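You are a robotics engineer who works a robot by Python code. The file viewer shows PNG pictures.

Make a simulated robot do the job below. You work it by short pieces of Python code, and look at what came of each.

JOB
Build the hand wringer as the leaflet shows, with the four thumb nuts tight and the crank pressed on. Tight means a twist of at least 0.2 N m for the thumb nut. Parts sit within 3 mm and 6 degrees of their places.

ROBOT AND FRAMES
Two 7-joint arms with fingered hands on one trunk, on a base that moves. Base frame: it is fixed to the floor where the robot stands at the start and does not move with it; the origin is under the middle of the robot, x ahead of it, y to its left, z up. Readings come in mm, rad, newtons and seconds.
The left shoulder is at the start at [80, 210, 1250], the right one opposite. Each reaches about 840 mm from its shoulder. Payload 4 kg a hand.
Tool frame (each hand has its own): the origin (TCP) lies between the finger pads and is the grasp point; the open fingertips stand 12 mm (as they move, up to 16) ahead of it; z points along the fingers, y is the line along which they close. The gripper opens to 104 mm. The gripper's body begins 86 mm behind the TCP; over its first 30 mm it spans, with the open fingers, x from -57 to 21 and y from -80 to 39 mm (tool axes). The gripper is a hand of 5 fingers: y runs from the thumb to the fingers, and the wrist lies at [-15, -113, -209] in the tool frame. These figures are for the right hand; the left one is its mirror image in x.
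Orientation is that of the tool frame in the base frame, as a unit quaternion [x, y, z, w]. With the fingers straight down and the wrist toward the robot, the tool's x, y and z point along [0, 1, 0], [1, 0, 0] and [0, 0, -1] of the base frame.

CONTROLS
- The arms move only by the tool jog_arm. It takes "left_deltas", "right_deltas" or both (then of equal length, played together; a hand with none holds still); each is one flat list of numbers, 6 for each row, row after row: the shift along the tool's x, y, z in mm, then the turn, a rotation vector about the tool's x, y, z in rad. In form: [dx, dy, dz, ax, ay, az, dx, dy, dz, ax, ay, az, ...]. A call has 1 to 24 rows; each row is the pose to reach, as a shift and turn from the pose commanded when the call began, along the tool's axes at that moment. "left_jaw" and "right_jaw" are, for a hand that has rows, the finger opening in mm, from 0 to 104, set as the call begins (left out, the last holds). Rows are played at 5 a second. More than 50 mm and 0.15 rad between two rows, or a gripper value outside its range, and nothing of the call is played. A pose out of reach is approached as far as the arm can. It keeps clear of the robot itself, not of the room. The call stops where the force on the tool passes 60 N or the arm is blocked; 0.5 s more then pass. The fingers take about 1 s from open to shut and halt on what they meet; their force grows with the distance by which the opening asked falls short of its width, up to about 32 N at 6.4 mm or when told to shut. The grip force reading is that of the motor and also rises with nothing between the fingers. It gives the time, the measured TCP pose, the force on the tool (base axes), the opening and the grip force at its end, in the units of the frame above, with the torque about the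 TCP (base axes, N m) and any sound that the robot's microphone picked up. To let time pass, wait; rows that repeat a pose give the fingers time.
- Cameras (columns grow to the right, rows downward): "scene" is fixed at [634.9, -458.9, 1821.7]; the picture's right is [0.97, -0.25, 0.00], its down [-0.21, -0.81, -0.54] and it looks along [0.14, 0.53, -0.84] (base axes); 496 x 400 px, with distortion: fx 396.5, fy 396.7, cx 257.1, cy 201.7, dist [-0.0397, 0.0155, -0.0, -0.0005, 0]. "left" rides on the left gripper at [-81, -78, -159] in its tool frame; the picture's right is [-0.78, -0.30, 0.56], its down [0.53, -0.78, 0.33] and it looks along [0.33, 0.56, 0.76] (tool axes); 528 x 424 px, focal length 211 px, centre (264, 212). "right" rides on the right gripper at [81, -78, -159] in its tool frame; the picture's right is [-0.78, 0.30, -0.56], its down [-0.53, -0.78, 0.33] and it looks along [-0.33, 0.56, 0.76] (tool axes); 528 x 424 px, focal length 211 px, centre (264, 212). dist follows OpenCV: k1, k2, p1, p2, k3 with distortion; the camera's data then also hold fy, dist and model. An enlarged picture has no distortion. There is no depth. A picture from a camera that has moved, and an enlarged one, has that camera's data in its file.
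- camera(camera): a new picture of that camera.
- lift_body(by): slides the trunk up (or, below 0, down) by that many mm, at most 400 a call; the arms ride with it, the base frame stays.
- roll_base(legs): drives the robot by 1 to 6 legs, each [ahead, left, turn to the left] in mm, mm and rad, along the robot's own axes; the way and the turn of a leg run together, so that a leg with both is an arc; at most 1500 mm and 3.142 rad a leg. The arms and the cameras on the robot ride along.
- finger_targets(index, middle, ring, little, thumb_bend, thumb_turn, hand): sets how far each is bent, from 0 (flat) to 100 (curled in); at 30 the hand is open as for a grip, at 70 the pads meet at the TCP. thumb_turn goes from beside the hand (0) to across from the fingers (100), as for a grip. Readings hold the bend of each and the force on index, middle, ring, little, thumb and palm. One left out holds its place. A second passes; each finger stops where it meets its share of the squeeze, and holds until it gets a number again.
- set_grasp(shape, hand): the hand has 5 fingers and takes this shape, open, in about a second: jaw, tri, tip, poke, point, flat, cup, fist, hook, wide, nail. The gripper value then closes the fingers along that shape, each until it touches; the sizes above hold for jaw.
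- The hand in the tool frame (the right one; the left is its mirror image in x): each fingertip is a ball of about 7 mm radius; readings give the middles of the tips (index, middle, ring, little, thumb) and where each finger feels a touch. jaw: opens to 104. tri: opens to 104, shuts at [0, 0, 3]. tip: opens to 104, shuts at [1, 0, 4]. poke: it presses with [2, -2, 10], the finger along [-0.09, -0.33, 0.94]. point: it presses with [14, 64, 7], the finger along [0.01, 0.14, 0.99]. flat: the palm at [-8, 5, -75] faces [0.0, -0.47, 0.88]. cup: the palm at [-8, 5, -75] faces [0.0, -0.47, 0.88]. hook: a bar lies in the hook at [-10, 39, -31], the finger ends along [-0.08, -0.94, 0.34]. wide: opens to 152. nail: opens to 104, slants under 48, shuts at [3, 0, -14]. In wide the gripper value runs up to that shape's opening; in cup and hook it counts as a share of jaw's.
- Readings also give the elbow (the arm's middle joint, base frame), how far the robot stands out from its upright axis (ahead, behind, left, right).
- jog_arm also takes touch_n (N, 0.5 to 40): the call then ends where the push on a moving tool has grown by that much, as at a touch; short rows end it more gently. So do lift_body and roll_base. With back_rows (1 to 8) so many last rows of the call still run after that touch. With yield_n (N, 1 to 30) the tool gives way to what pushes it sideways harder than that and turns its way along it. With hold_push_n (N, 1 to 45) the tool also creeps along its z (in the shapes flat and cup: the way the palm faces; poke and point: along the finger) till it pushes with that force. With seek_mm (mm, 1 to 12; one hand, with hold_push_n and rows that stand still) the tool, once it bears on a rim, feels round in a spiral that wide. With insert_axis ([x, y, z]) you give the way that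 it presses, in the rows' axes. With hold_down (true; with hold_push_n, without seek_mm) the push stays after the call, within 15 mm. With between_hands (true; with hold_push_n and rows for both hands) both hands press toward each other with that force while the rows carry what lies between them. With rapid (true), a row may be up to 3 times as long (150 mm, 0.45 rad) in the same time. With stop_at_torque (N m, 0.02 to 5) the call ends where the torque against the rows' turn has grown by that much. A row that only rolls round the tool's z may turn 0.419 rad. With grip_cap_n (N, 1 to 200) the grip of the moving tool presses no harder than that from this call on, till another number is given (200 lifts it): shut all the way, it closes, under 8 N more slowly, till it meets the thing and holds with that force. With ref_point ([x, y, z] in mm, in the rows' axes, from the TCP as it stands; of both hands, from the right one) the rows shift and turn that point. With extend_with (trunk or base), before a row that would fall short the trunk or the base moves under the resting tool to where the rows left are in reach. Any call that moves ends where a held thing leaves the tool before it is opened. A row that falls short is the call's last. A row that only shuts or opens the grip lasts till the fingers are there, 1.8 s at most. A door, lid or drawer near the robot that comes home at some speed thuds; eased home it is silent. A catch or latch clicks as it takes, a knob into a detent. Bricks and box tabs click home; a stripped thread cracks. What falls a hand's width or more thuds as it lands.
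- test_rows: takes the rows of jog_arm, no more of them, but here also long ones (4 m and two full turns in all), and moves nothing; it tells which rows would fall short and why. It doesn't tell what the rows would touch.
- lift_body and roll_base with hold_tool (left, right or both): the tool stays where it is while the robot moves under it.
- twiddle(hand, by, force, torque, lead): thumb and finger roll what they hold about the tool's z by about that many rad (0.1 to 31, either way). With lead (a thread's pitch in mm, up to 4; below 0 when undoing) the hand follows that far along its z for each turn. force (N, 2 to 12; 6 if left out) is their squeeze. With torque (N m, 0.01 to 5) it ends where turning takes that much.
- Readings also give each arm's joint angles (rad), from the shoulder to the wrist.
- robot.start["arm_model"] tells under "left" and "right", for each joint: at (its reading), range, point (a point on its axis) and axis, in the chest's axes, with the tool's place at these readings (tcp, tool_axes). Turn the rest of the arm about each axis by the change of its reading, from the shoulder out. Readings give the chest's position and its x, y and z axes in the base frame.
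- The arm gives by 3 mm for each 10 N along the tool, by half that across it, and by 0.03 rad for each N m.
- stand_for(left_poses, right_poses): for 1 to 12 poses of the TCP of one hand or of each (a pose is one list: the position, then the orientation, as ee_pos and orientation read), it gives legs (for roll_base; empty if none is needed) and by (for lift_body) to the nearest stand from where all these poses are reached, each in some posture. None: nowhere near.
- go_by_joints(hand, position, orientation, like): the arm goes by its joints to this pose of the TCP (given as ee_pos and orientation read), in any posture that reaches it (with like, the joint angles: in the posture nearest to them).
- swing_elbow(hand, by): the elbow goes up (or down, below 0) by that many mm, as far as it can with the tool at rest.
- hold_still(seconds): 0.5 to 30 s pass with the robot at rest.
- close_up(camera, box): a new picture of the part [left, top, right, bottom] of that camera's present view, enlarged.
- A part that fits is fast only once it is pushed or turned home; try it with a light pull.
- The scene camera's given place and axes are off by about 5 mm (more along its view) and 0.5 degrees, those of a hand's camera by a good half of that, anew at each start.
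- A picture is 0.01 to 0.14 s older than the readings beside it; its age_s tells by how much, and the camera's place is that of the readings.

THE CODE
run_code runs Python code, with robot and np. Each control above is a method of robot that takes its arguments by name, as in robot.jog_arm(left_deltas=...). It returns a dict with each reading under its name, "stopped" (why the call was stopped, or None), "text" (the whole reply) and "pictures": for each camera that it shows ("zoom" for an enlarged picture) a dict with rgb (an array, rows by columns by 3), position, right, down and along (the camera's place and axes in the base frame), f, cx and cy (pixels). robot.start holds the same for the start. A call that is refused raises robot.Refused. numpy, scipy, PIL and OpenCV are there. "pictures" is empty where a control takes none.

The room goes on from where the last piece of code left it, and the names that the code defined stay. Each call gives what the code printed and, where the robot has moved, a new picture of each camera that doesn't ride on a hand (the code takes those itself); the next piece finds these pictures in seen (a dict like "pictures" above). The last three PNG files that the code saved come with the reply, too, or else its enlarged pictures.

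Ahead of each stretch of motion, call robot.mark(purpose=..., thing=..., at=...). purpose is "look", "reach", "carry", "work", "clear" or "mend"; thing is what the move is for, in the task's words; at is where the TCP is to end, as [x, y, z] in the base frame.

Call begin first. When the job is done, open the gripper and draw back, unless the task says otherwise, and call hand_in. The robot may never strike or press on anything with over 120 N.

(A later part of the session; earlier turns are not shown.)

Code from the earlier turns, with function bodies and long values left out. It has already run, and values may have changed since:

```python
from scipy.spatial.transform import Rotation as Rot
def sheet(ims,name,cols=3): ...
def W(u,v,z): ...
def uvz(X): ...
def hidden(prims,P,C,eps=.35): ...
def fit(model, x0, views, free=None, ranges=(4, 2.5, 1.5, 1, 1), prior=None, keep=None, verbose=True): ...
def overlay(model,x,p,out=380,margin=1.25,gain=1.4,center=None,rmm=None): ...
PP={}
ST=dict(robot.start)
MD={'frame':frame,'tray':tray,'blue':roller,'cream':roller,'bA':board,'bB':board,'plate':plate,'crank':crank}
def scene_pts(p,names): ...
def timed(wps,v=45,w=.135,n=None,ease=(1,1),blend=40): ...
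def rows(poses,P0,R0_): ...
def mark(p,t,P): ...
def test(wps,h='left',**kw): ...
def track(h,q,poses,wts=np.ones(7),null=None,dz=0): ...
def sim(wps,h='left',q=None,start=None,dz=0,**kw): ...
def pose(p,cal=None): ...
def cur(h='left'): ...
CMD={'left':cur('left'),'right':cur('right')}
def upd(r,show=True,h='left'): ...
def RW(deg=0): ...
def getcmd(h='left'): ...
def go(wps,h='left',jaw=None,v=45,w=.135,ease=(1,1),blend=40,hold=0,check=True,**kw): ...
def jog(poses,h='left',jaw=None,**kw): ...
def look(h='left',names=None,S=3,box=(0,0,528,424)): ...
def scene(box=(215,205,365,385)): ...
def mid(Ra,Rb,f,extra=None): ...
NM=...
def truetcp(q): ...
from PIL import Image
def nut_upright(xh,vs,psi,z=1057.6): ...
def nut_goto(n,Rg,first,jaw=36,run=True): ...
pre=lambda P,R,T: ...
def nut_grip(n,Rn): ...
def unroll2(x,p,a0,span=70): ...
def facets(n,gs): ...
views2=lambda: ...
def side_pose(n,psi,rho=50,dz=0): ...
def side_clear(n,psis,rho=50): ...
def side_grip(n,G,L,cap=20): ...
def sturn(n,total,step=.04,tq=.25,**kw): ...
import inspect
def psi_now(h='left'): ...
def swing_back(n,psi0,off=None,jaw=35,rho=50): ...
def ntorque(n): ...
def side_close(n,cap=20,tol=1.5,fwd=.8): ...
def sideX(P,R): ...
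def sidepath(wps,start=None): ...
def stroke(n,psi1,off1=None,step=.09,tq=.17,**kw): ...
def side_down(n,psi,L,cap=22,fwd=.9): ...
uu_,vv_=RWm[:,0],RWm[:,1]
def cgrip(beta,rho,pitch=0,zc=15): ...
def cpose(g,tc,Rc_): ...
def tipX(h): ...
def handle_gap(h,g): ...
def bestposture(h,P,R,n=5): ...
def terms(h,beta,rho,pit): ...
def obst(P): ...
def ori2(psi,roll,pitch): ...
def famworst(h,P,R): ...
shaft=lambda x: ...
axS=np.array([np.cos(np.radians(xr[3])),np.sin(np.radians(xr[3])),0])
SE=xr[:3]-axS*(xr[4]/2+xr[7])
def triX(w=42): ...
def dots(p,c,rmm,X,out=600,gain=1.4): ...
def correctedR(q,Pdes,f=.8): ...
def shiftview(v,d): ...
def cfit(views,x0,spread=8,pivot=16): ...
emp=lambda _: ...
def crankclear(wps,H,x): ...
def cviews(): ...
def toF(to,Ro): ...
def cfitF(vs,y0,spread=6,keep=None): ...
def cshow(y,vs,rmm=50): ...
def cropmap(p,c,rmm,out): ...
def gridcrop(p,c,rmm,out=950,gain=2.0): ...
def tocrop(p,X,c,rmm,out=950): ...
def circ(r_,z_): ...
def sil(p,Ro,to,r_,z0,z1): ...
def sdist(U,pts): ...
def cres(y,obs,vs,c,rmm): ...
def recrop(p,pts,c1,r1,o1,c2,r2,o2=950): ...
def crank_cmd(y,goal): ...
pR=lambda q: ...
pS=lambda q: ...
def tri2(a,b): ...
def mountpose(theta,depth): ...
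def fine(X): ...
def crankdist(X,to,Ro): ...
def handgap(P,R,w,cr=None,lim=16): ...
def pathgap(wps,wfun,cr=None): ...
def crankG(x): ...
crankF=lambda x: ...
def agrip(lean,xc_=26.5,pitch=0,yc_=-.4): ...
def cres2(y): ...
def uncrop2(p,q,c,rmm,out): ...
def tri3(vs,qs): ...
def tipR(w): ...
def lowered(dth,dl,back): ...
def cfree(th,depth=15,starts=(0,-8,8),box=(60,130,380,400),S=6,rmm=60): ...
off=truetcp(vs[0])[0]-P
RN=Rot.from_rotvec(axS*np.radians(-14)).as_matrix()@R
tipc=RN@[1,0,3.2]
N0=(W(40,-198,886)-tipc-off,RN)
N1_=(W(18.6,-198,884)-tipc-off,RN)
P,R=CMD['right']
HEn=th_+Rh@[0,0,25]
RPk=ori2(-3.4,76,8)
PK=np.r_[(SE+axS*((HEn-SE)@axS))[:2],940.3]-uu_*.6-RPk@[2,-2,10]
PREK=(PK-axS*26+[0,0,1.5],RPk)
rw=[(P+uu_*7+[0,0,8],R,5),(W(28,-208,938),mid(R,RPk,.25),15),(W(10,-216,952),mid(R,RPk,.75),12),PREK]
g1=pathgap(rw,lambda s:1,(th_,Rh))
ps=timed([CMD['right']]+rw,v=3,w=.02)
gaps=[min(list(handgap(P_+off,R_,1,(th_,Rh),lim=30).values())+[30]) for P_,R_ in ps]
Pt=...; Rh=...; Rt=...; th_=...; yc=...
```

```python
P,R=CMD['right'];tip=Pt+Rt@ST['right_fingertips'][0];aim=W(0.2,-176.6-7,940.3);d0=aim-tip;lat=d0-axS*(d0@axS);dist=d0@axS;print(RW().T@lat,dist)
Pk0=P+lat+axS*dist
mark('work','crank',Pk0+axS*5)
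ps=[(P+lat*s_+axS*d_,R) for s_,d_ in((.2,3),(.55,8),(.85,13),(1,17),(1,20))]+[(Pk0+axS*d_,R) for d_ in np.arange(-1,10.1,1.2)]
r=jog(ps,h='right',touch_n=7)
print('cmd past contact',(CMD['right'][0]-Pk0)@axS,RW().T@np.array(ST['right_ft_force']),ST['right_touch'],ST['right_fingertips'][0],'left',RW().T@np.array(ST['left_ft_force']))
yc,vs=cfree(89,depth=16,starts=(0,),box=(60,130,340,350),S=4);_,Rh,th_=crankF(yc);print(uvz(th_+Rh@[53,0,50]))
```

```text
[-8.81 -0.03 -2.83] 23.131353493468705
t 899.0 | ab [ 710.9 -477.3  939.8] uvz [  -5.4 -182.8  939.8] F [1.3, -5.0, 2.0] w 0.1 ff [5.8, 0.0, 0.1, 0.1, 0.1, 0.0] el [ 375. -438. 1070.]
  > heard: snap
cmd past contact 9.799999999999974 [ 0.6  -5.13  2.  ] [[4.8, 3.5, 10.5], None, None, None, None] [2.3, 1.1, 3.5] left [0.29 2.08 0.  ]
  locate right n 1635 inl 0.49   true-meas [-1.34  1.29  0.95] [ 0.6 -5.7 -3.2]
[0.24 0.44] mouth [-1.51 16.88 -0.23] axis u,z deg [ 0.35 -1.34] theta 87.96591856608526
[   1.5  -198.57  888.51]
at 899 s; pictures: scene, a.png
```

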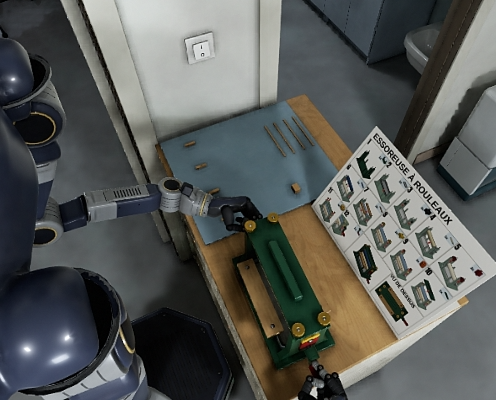

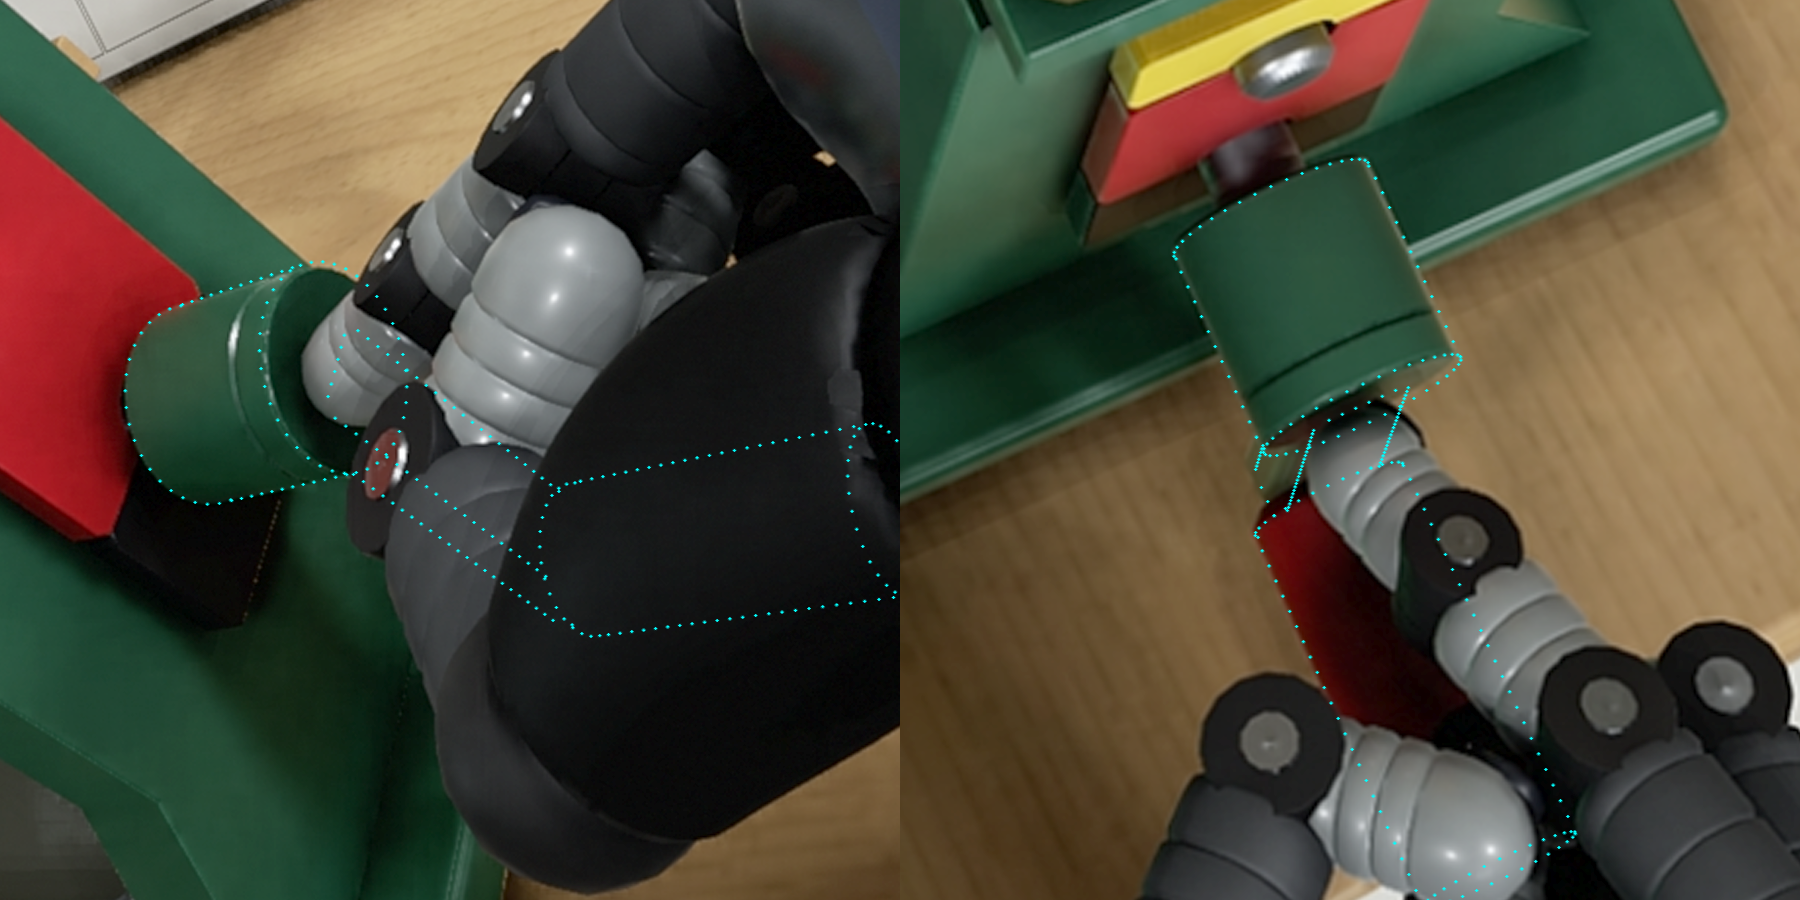

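```python
y_snap=yc.copy();P,R=CMD['right'];Pl0,Rl0=CMD['left']
Dz=lambda a:Rot.from_rotvec([0,0,np.radians(a)]).as_matrix()
tipc_=P+R@np.array(ST['right_fingertips'][0])
ss=(.15,.35,.55,.75,.9,1)
PR_=[(tipc_+axS*5.5*s_+uu_*1.5*s_+Dz(-5*s_)@(P-tipc_),Dz(-5*s_)@R) for s_ in ss];PL_=[(Pl0-vv_*3.5*s_,Rl0) for s_ in ss]
print(RW().T@PR_[-1][1]@[-.09,-.33,.94],np.round(track('right',ST['right_joint angles'],PR_)[-1],2))
a_=dict(left_deltas=rows(PL_,*CMD['left']),right_deltas=rows(PR_,*CMD['right']))
t=robot.test_rows(**a_)['text'];print(t.split('\n')[0])
if 'short' not in t:
    mark('work','crank',PR_[-1][0])
    r=upd(robot.jog_arm(**a_,touch_n=11),h='right');CMD['left']=getcmd('left');CMD['right']=getcmd('right')
    print(RW().T@np.array(ST['right_ft_force']),ST['right_touch'],ST['right_fingertips'][0],'left',RW().T@np.array(ST['left_ft_force']),ST['left_fingertips'][0])
    yc,vs=cfree(89,depth=17,starts=(0,),box=(60,130,340,350),S=4)
```

```text
[-0.12  0.94 -0.32] [ 1.72  0.11 -0.8   1.13  1.48 -1.52 -0.54]
every row is in reach
t 900.7 | ab [ 710.  -476.7  940.6] uvz [  -6.3 -182.2  940.6] F [0.6, -12.3, -0.5] w 0.1 ff [12.3, 0.1, 0.1, 0.0, 0.0, 0.0] el [ 380. -404. 1066.]
[ -1.09 -12.27  -0.5 ] [[5.4, 2.6, 9.2], None, None, None, None] [1.3, 0.1, 3.3] left [ 1.19  8.62 -0.1 ] [-3.4, -7.2, -0.4]
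  locate right n 1449 inl 0.50   true-meas [-0.65  2.52 -0.23] [ 1.5 -3.7 -0.2]
[0.25 0.42] mouth [-1.29 17.55 -0.28] axis u,z deg [ 0.03 -0.36] theta 88.13340084181011
at 901 s; pictures: scene, a.png
```

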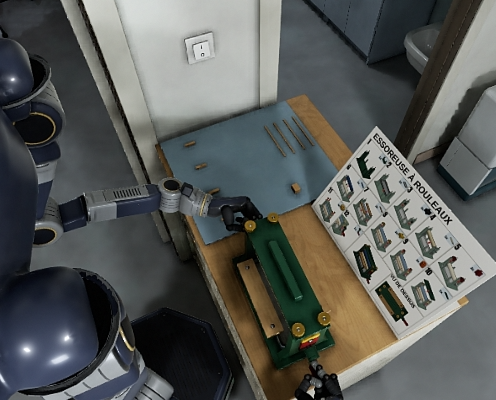

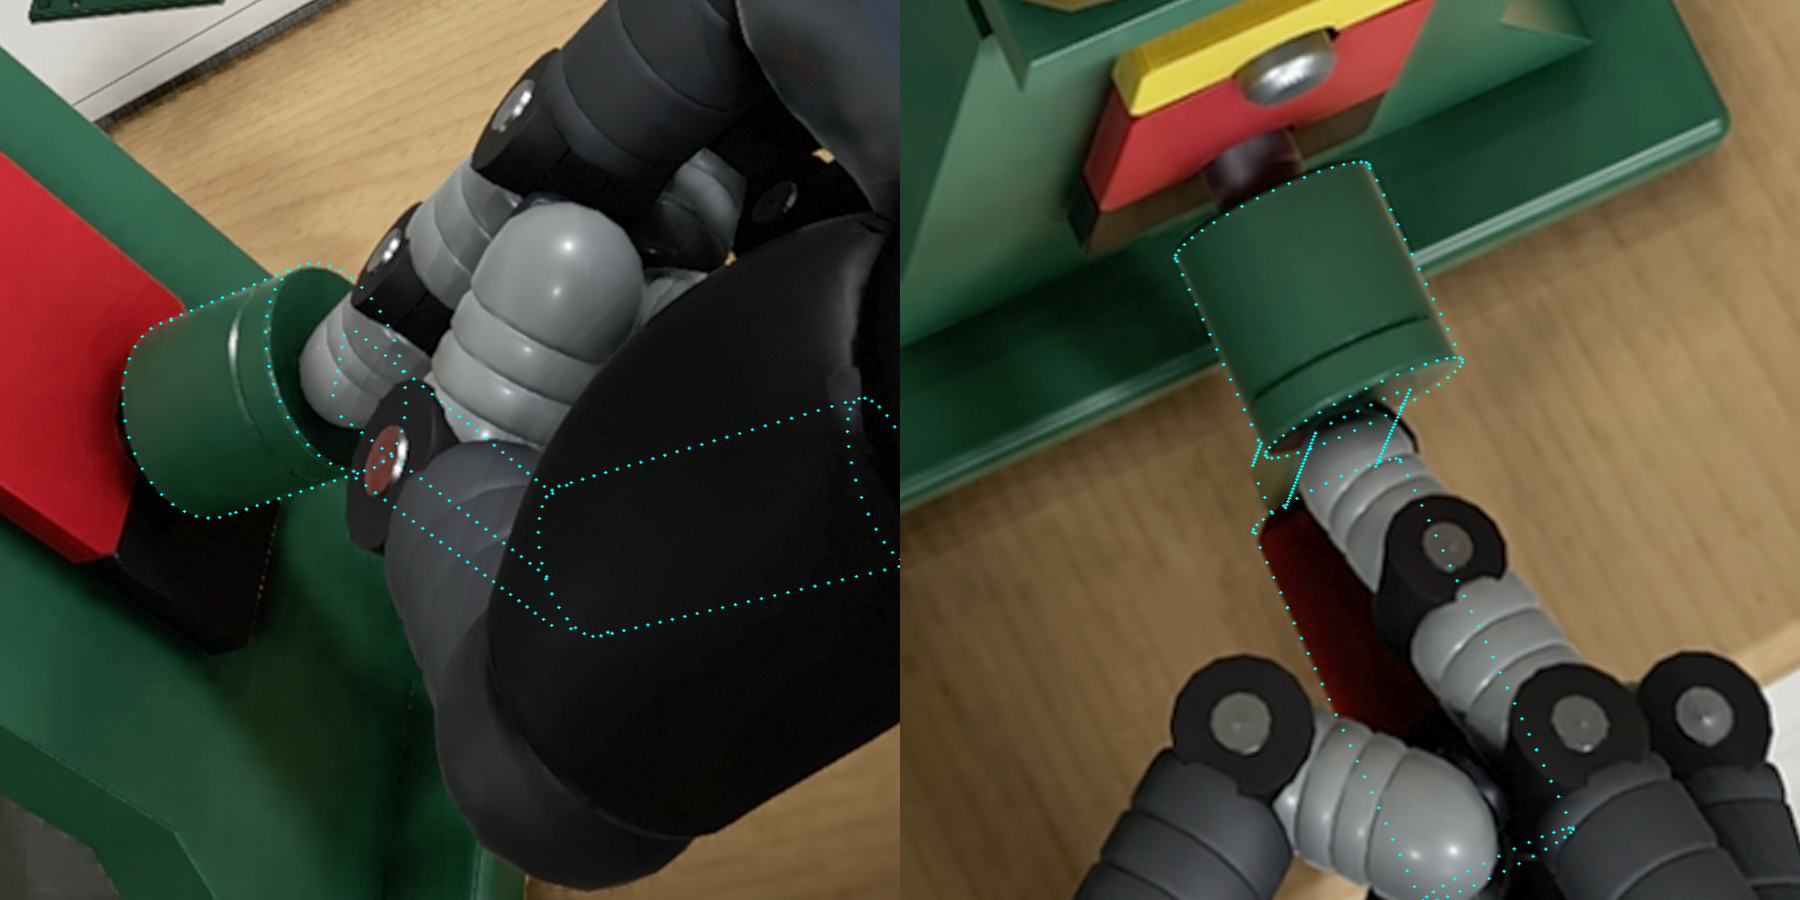

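```python
P,R=CMD['right'];Pl0,Rl0=CMD['left']
PR_=[(P-axS*d,R) for d in(3,8,16,26,36,42)];PL_=[(Pl0+vv_*d,Rl0) for d in(2,5.5,12,21,30,35)]
mark('clear','crank',PR_[-1][0])
r=upd(robot.jog_arm(left_deltas=rows(PL_,*CMD['left']),right_deltas=rows(PR_,*CMD['right'])),h='right');CMD['left']=getcmd('left');CMD['right']=getcmd('right')
yc,vs=cfree(89,depth=17,starts=(0,),box=(60,130,340,350),S=5);_,Rh,th_=crankF(yc);print(uvz(th_),uvz(th_+Rh@[53,0,50]))
L=look('left',NM,5,(200,130,528,400));Sx=scene();RA=look('right',NM,5,(0,100,330,380))
xr2=fit(MD['cream'],PP['cream'],[L,RA,Sx],free=[0,1,2,3],ranges=(2.5,1.5,1,.7)) if False else None
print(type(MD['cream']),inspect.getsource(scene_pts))
Image.fromarray((255*(L['rgb']/255.)**(1/1.5)).astype(np.uint8)).save('b.png');Image.fromarray((255*(RA['rgb']/255.)**(1/1.5)).astype(np.uint8)).save('c.png')
```

```text
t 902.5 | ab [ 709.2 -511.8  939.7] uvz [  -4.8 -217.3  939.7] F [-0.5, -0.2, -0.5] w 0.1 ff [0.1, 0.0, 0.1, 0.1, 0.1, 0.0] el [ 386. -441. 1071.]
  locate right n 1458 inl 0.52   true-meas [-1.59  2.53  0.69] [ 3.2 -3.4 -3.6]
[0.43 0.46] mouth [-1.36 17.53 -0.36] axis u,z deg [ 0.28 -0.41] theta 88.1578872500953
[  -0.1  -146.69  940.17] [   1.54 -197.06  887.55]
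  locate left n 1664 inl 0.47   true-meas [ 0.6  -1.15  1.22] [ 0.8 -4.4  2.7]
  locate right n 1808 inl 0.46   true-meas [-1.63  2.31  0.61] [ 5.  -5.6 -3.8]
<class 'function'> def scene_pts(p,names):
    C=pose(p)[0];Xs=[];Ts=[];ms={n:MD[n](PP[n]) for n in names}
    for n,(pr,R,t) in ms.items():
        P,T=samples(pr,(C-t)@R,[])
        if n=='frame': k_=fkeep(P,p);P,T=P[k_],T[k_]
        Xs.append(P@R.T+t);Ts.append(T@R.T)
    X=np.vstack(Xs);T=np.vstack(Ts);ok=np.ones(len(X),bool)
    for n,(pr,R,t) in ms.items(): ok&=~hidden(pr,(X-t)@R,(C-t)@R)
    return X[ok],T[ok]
at 903 s; pictures: scene, a.png, b.png, c.png
```

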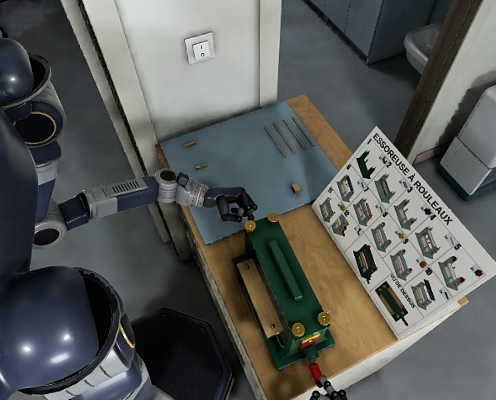

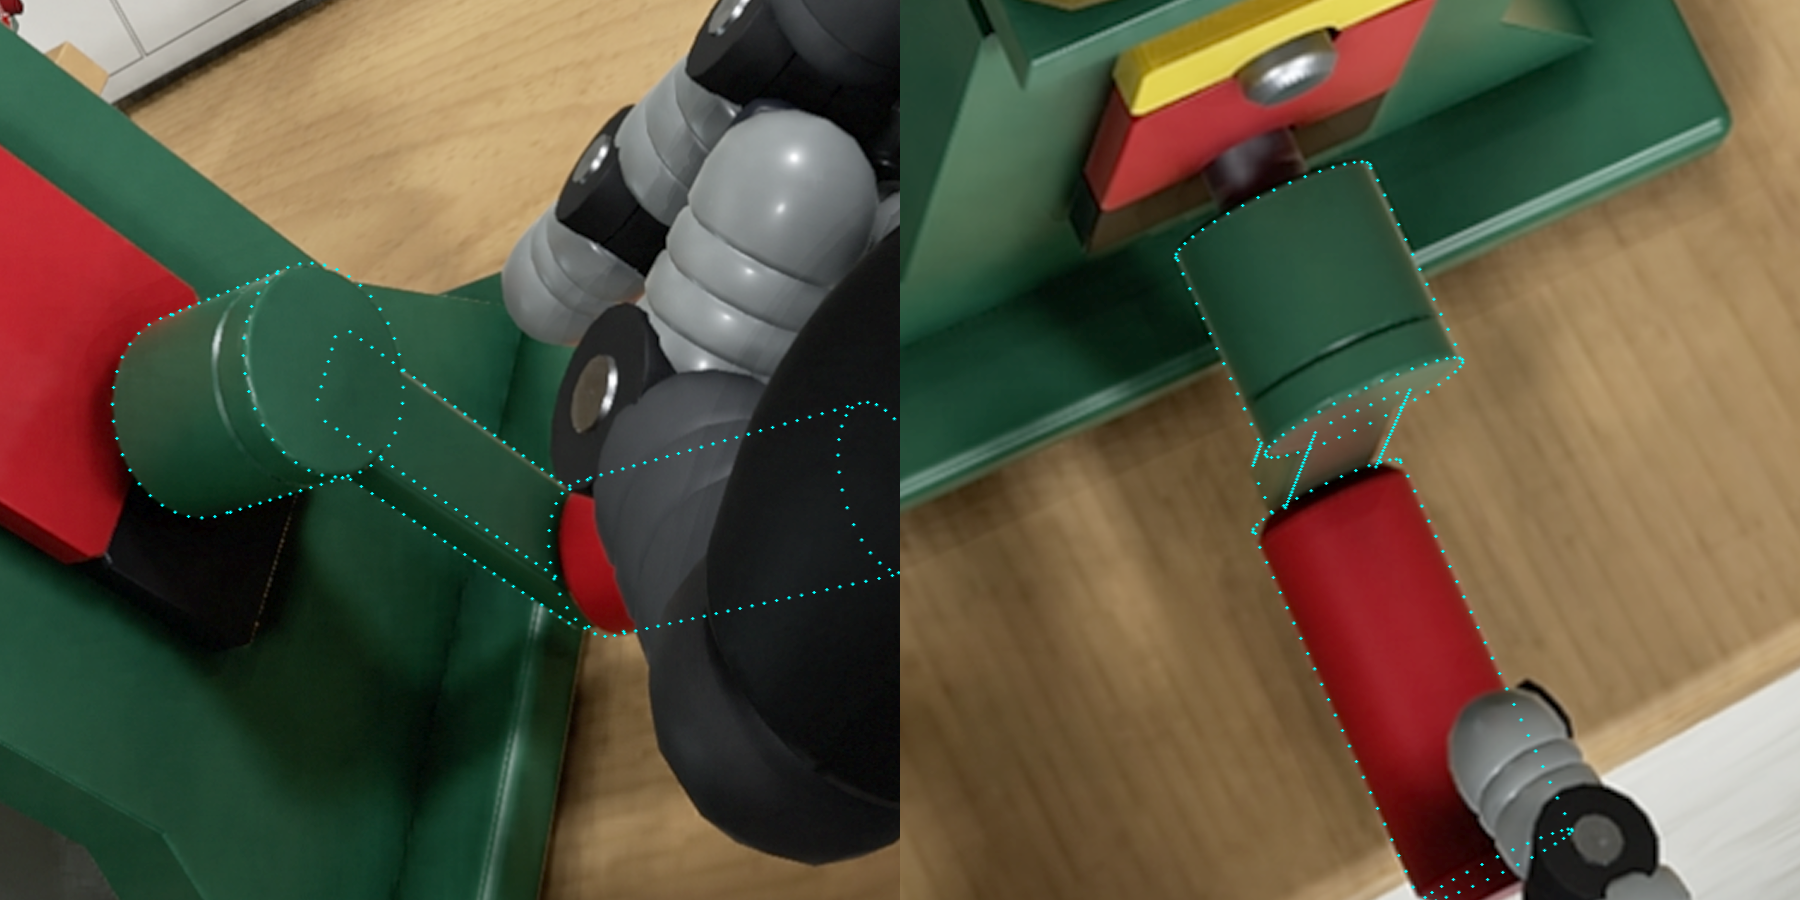

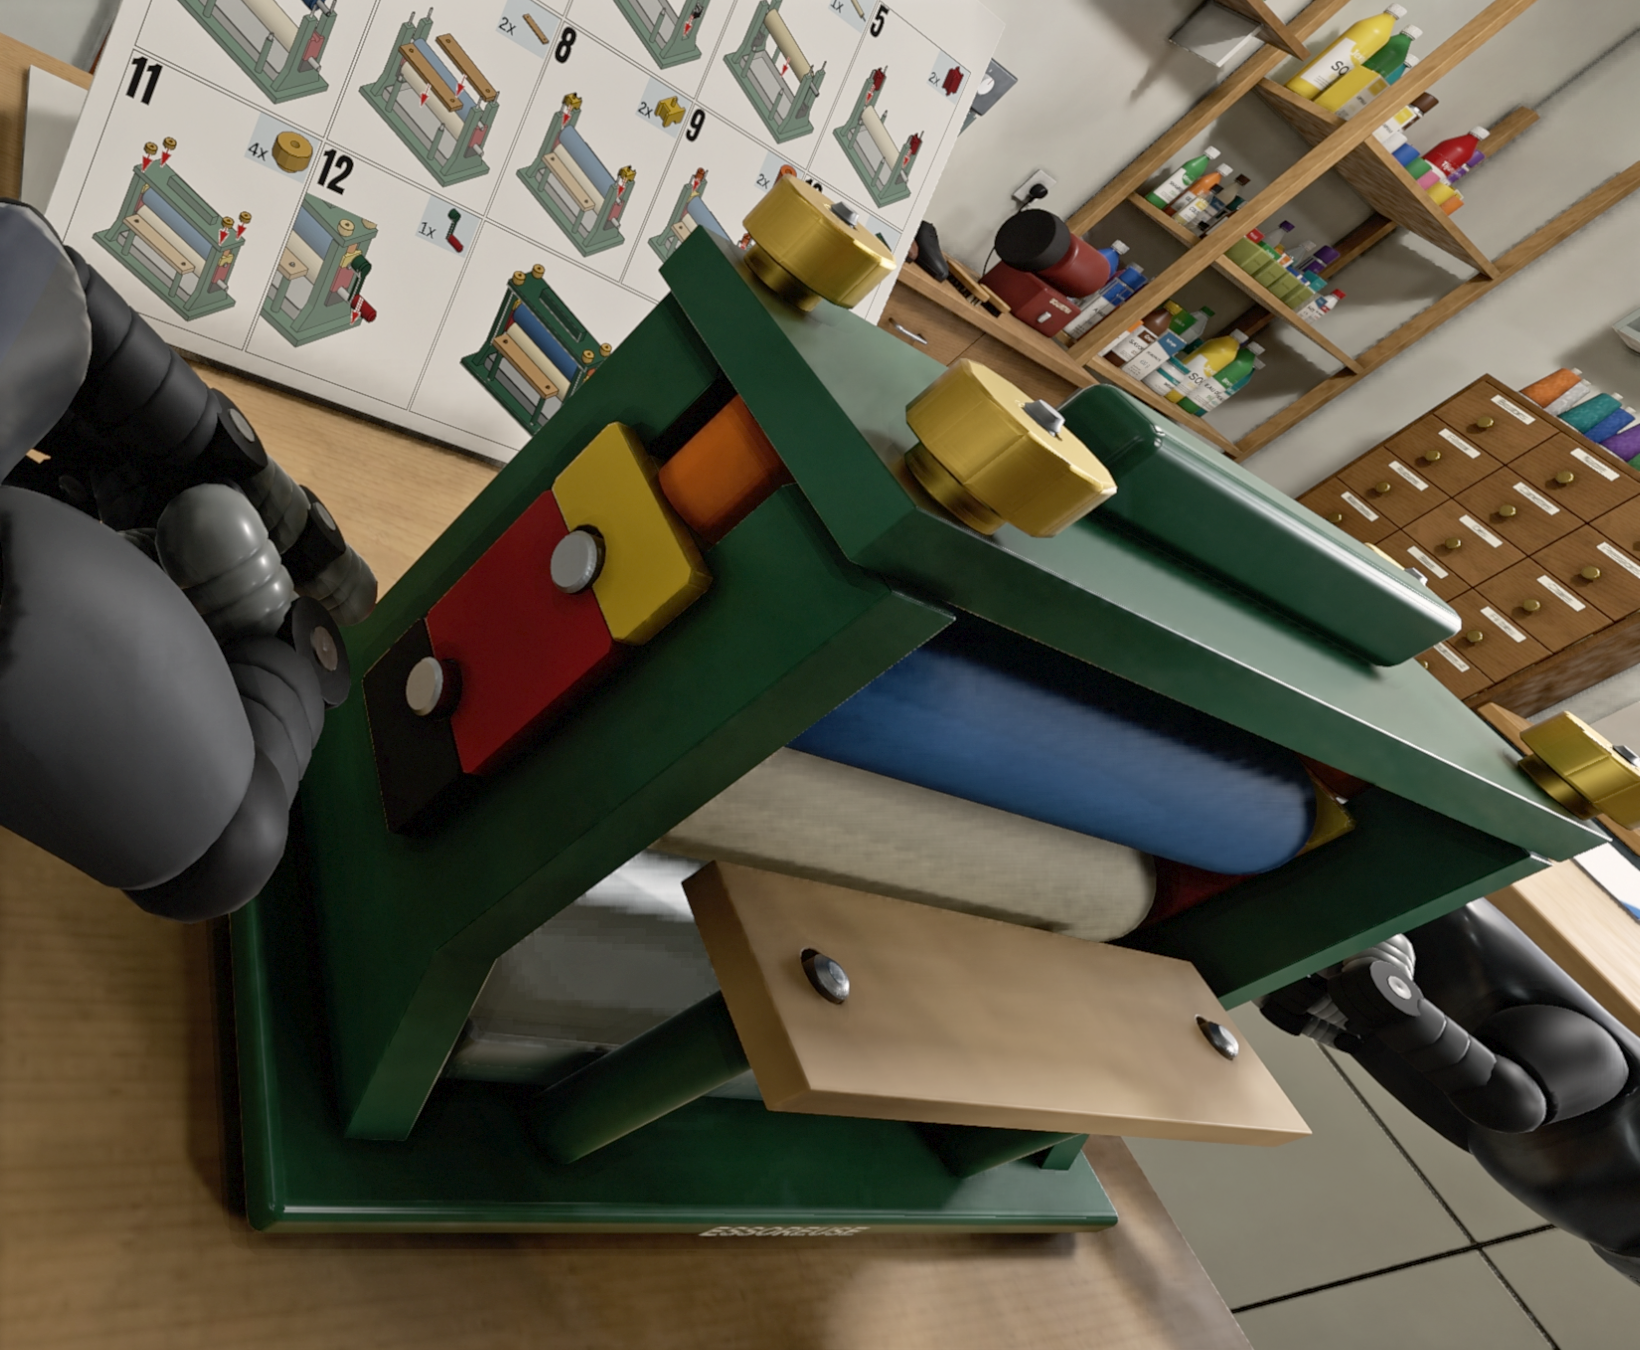

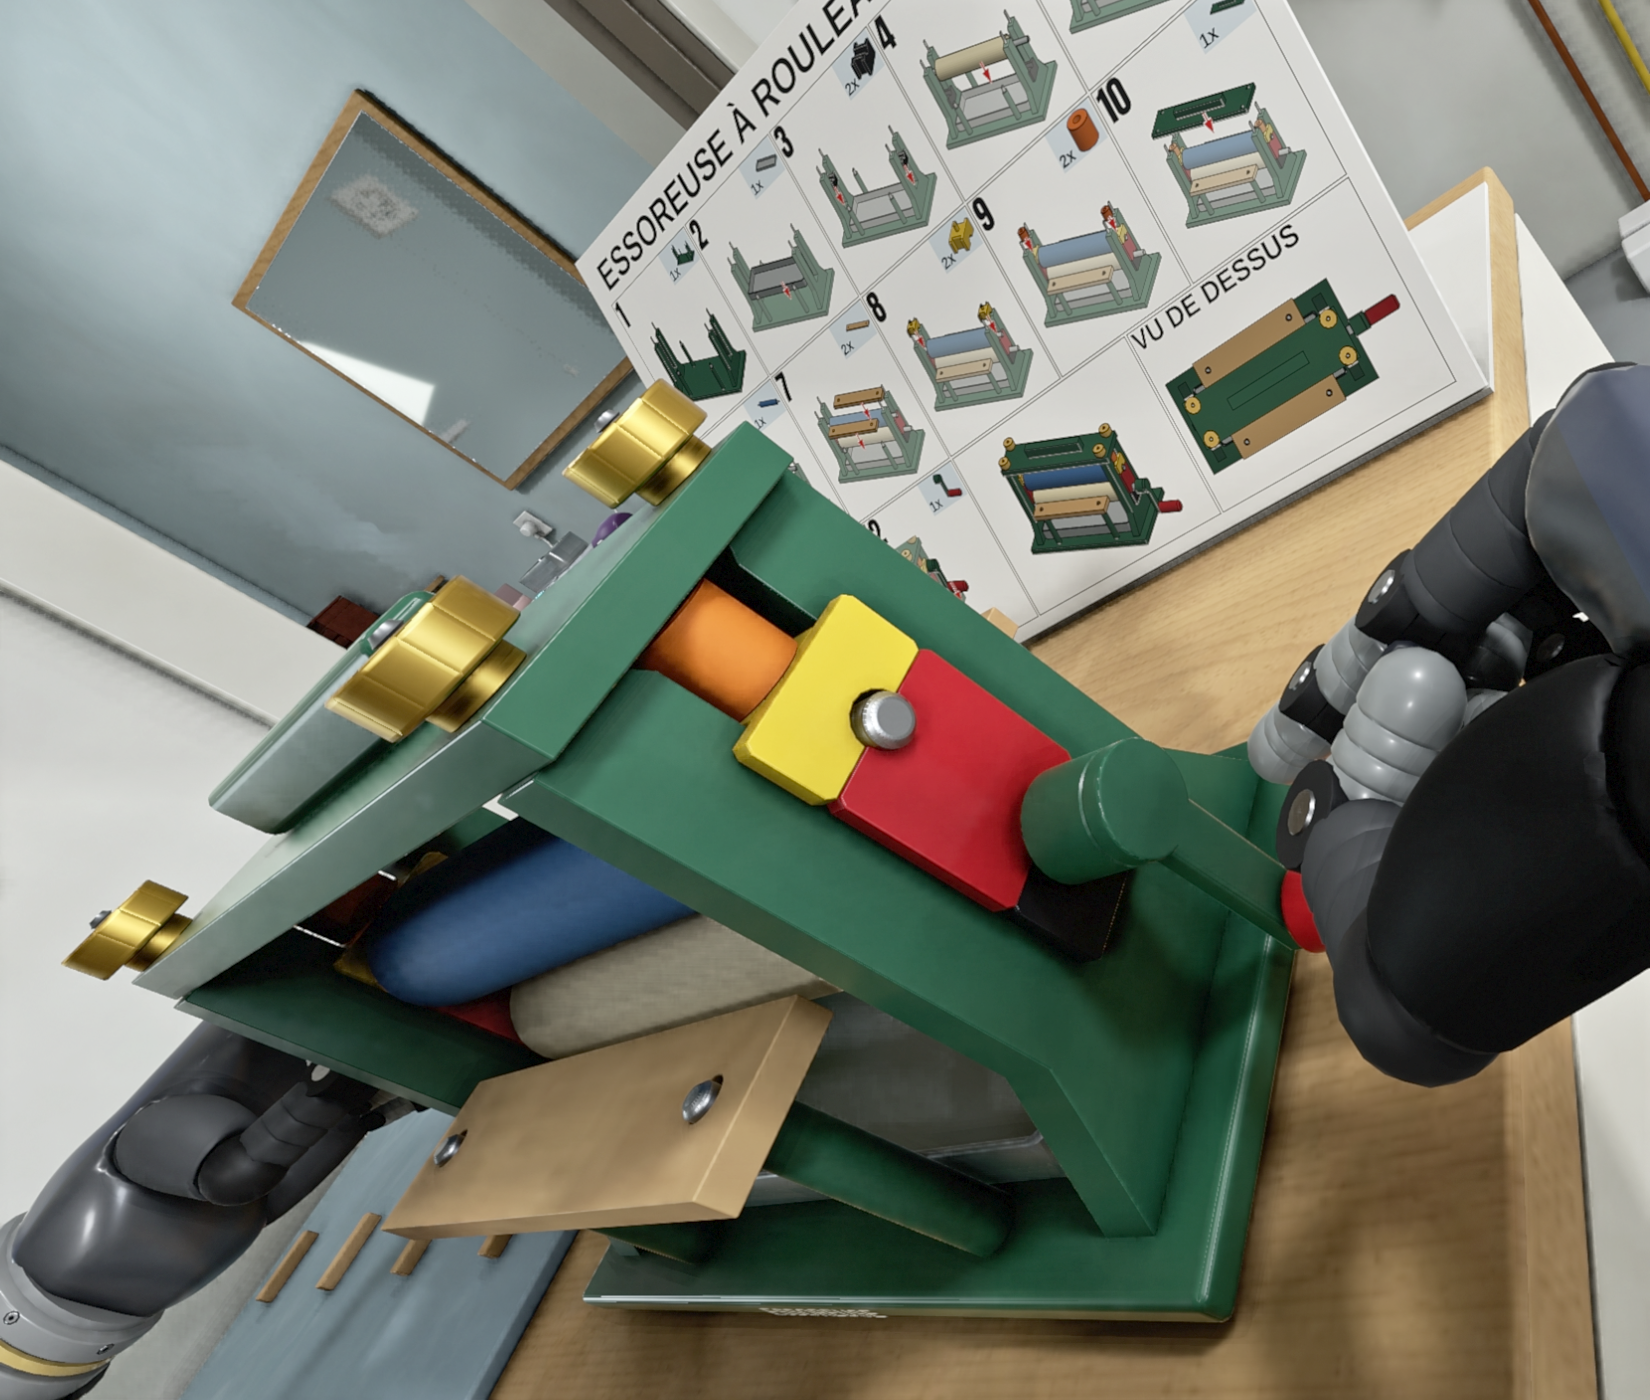

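```python
views=[L,RA,Sx]
def keep_for(n):
    others=[m for m in NM if m!=n];ms=[MD[m](PP[m]) for m in others];pr,R_,t_=MD[n](PP[n])
    def k(P_,p):
        X=P_@R_.T+t_;C=pose(p)[0];ok=np.ones(len(X),bool)
        for pr2,R2,t2 in ms: ok&=~hidden(pr2,(X-t2)@R2,(C-t2)@R2)
        return ok
    return k
NEW={}
for n in NM:
    if n=='frame': continue
    try:
        y=fit(MD[n],PP[n],views,free=[0,1,2],ranges=(2.5,1.5,1,.7),keep=keep_for(n),verbose=False,prior={0:4,1:4,2:4});NEW[n]=y
        print(n,'was',np.round(uvz(PP[n][:3]),1),'now',np.round(uvz(y[:3]),1),'d',np.round(RW().T@(y[:3]-PP[n][:3]),1))
    except Exception as e: print(n,'ERR',e)
print(PP['cream'],PP['blue'])
sheet([overlay(MD['cream'],NEW['cream'],L,600,2.2,center=W(0,141,962),rmm=40),overlay(MD['cream'],NEW['cream'],L,600,2.2,center=W(0,-108,955),rmm=40),overlay(MD['cream'],NEW['cream'],RA,600,2.2,center=W(0,108,955),rmm=40)],'a.png',3)
```

```text
tray was [ -0.    1.3 874.5] now [ -0.8   0.8 875.9] d [-0.8 -0.5  1.4]
K1 was [   1.1 -123.7  914.6] now [   0.6 -124.6  915. ] d [-0.5 -0.9  0.3]
K2 was [  1.2 126.4 915.5] now [  1.5 123.9 914.2] d [ 0.3 -2.5 -1.3]
R1 was [  0.4 125.1 941.6] now [  0.3 124.6 941.4] d [-0.1 -0.5 -0.2]
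R2 was [   0.  -124.6  941.3] now [  -0.2 -125.4  941.7] d [-0.3 -0.8  0.4]
cream was [  0.7   0.4 940.5] now [  0.5   0.9 940.6] d [-0.1  0.5  0.1]
blue was [ -1.   -0.9 985.5] now [ -1.   -1.3 985.6] d [-0.1 -0.4  0.1]
bB was [ 57.8  -0.1 955.5] now [ 58.   -0.1 955.7] d [0.2 0.  0.2]
bA was [-57.2  -0.  955.9] now [-57.3  -0.  956. ] d [-0.   0.   0.1]
Y1 was [  -0.9 -125.5  986.9] now [  -0.6 -124.7  986.7] d [ 0.3  0.7 -0.2]
Y2 was [ -0.6 124.3 986.5] now [ -0.6 124.6 986.8] d [-0.   0.3  0.3]
O1 was [  -1.2 -125.  1006.6] now [  -0.7 -124.9 1006.5] d [ 0.4  0.1 -0.1]
O2 was [  -0.7  124.2 1006.6] now [  -0.4  124.9 1006.7] d [0.3 0.8 0.1]
plate was [  -0.2   -1.3 1041.2] now [  -0.2   -0.3 1041.4] d [0.1 1.  0.2]
N4 was [  28.  -124.9 1041.4] now [  27.7 -124.9 1041.4] d [-0.3 -0.   0. ]
N3 was [ -28.2  124.4 1041.4] now [ -28.3  124.2 1041.3] d [-0.1 -0.2 -0.1]
N2 was [ -28.2 -125.2 1041.4] now [ -27.7 -125.  1041.1] d [ 0.5  0.1 -0.3]
N1 was [  27.9  124.6 1041.3] now [  27.9  124.4 1041.5] d [ 0.  -0.2  0.2]
[ 772.61 -143.74  940.52   98.09  215.79   21.97   34.1    56.69    5.88   -0.02] [ 771.17 -145.19  985.5    97.99  214.23   21.92   34.63   33.31    5.92    0.09]
at 903 s; pictures: a.png
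```

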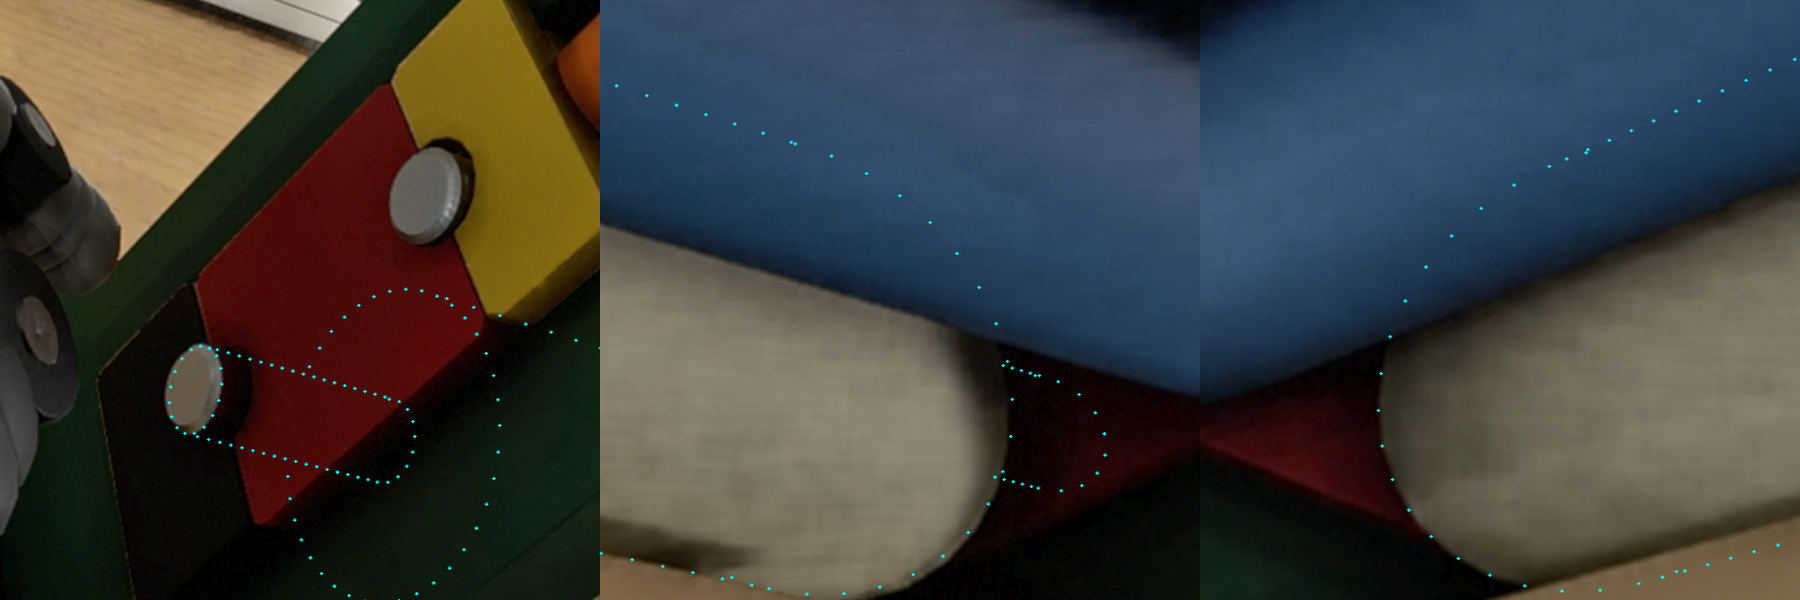

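```python
yF0=yc.copy();_,Rh,th_=crankF(yF0);hp=th_+Rh@[53,0,55];print(uvz(hp))
P,R=CMD['right'];off=truetcp(RA)[0]-P;print(off)
RT_=ori2(-3.4,62,0);GT=(hp-RT_@[.8,0,3.3]-off,RT_)
rw=[(GT[0]-axS*10+[0,0,26],mid(R,RT_,.8),12),GT]
Q=sim(rw,h='right');print(np.round(Q[-1],2));pathgap(rw,lambda s:max(36,104-250*s),(th_,Rh));print(handgap(GT[0]+off,RT_,21,(th_,Rh)),handgap(P+off,R,104,(th_,Rh)));rt=test(rw+[(GT[0]-axS*40+[0,0,30],RT_)],h='right')
```

```text
[   1.53 -202.06  887.58]
[-0.42  0.76  1.12]
  right clear: {} mg 0.34(j1,row 0) end 0.47 el [ 398. -480. 1075.]
[ 1.4   0.37 -0.71  0.86  1.45 -1.48 -0.72]
{'handle': (5.4, 0.96), 'table': (16.9, 0.96)}
{'handle': -0.8} {}
6 rows: every row is in reach
at 903 s; pictures: scene
```

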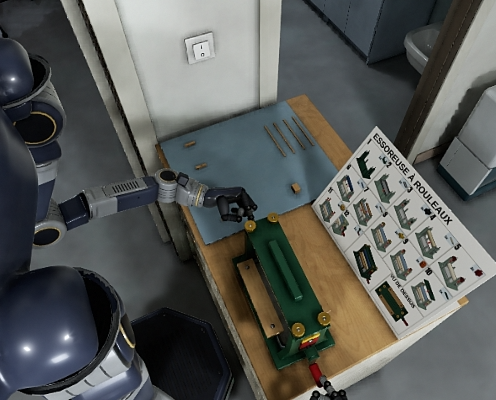

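```python
mark('reach','crank',GT[0])
r=upd(robot.set_grasp(shape='tip',hand='right'),h='right');CMD['right']=getcmd('right')
r=go(rw,h='right',jaw=36,v=12,w=.08,touch_n=3)
vs=[look('right',NM,5,(0,100,340,380)),scene((275,315,365,400))]
Pt,Rt=truetcp(vs[0]);t=np.array(ST['right_fingertips'])[[0,4]]@Rt.T+Pt;print(uvz(t[0]),uvz(t[1]),uvz(t.mean(0)))
sheet([overlay(crankF,yF0,p,800,2.0,center=hp+[0,0,15],rmm=60) for p in vs],'a.png',2)
```

```text
t 903.4 | ab [ 709.4 -512.   939.9] uvz [  -4.7 -217.6  939.9] F [0.3, 0.0, 0.3] w 95.5 ff [0.1, 0.0, 0.1, 0.1, 0.1, 0.0] el [ 386. -441. 1071.]
  right clear: {} mg 0.33(j1,row 0) end 0.47 el [ 398. -480. 1075.]
t 906.5 | ab [ 716.  -500.5  888. ] uvz [   1.2 -205.6  888. ] F [0.5, -0.3, 0.1] w 36.3 ff [0.1, 0.0, 0.0, 0.0, 0.0, 0.0] el [ 394. -482. 1082.]
   meas-cmd [-0.7   0.49  0.74] mrad [-2.1 -1.1  2.5]
  locate right n 1291 inl 0.49   true-meas [-0.14  1.12 -0.27] [ 1.4 -3.4 -1.5]
[  26.63 -201.17  885.97] [ -24.97 -201.77  885.93] [   0.83 -201.47  885.95]
at 907 s; pictures: scene, a.png
```

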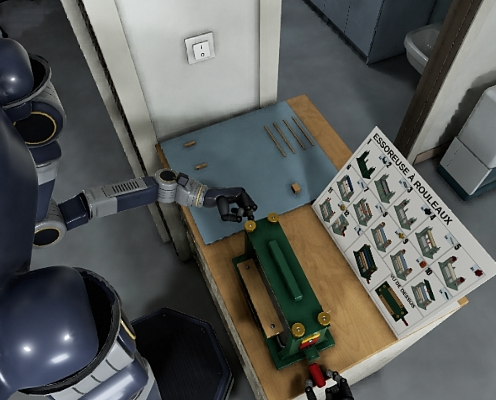

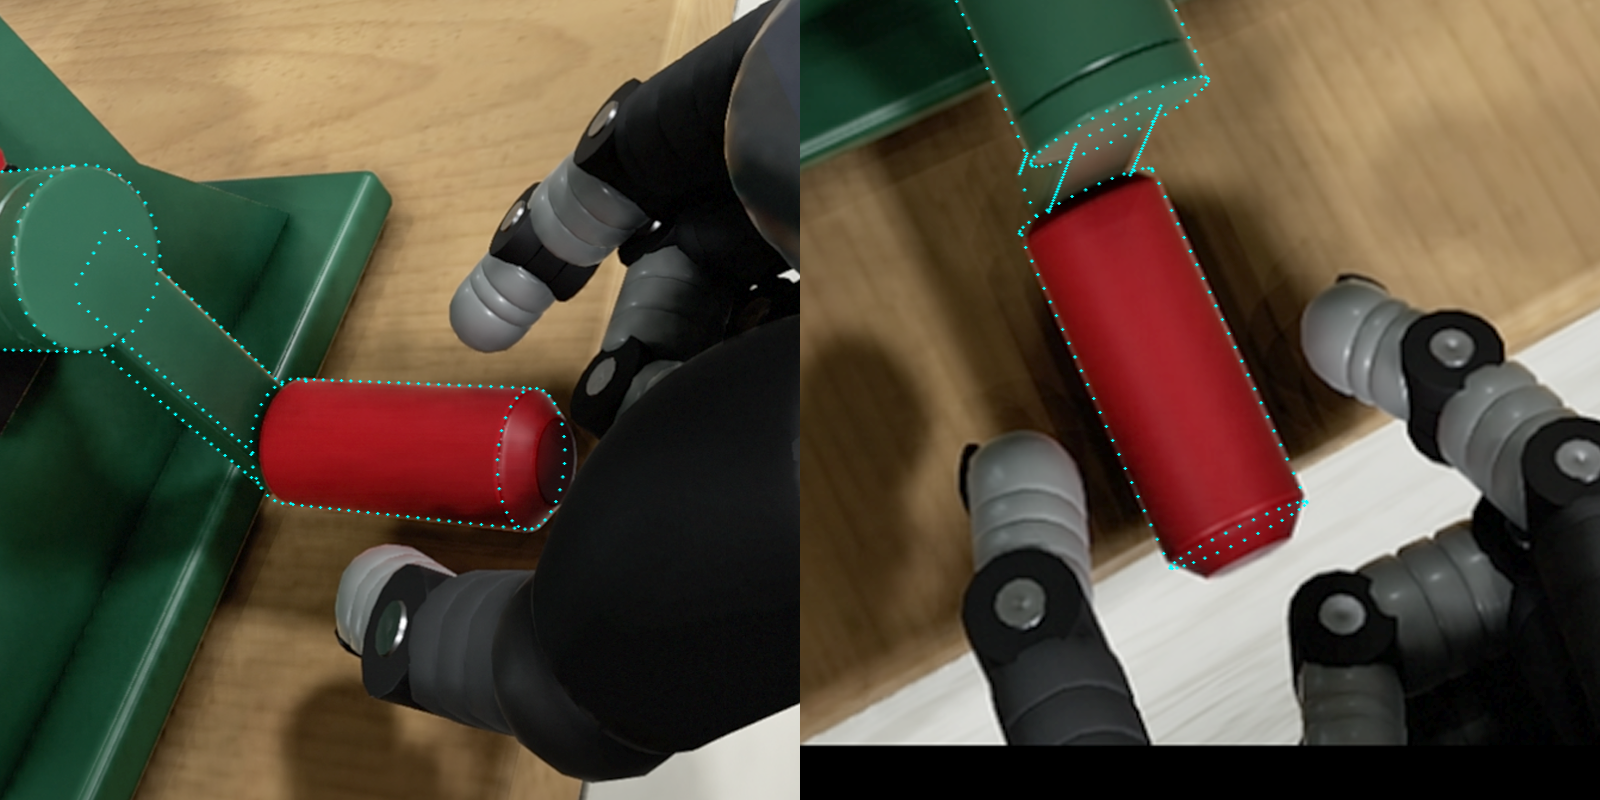

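```python
P,R=CMD['right'];P=P+[0,0,1.3]-uu_*.3
mark('work','crank',P-axS*3)
r=jog([(P,R),(P,R)],h='right',jaw=0,grip_cap_n=7);Ppull=cur('right')[0]
print(RW().T@np.array(ST['right_ft_force']),ST['right_finger forces'])
r=jog([(P-axS*d,R) for d in(.8,1.6,2.4,3.2,4,4.6)],h='right',touch_n=3)
print('pulled cmd',(CMD['right'][0]-P)@axS,'meas',(cur('right')[0]-Ppull)@axS,RW().T@np.array(ST['right_ft_force']),ST['right_finger forces'],ST['right_fingertips'][0],ST['right_fingertips'][4])
yc,vs=cfree(89,depth=16.5,starts=(0,),box=(0,100,340,380),S=5);_,Rh,th_=crankF(yc);print(uvz(th_),uvz(th_+Rh@[53,0,50]))
L2=look('left',NM,5,(200,130,528,400))
sheet([overlay(MD['cream'],NEW['cream'],p,700,2.2,center=W(0,141,950),rmm=22) for p in(L,L2)],'b.png',2)
```

```text
t 907.4 | ab [ 715.5 -502.1  888.3] uvz [   0.8 -207.2  888.3] F [0.6, -0.6, 0.1] w 19.8 ff [0.1, 0.0, 0.1, 0.0, 0.4, 0.0] el [ 397. -484. 1084.]
[ 0.51 -0.68  0.1 ] [0.1, 0.0, 0.1, 0.0, 0.4, 0.0]
t 908.8 | ab [ 715.3 -502.   888.3] uvz [   0.6 -207.1  888.3] F [0.0, 1.0, 0.7] w 16.9 ff [4.8, 0.0, 0.0, 0.0, 4.8, 0.0] el [ 397. -480. 1080.]
  > stopped in row 5 (right hand): the force on the tool changed by as much as was asked; the commanded pose now lies on the row's line, as far along as the tool got
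pulled cmd -0.6623240026465105 meas 0.12731643341716037 [0.14 0.99 0.7 ] [4.8, 0.0, 0.0, 0.0, 4.8, 0.0] [0.8, 14.9, 4.3] [1.4, -17.4, 2.5]
  locate right n 1308 inl 0.47   true-meas [-0.44  1.55 -0.1 ] [ 1.7 -3.1 -2.3]
[0.6  0.46] mouth [-1.03 17.6  -0.43] axis u,z deg [ 0.15 -0.39] theta 89.73606362453258
[   0.23 -146.62  940.1 ] [   0.52 -196.97  887.43]
  locate left n 1659 inl 0.45   true-meas [ 0.62 -1.2   1.29] [ 0.9 -4.7  2.6]
at 909 s; pictures: scene, a.png, b.png
```

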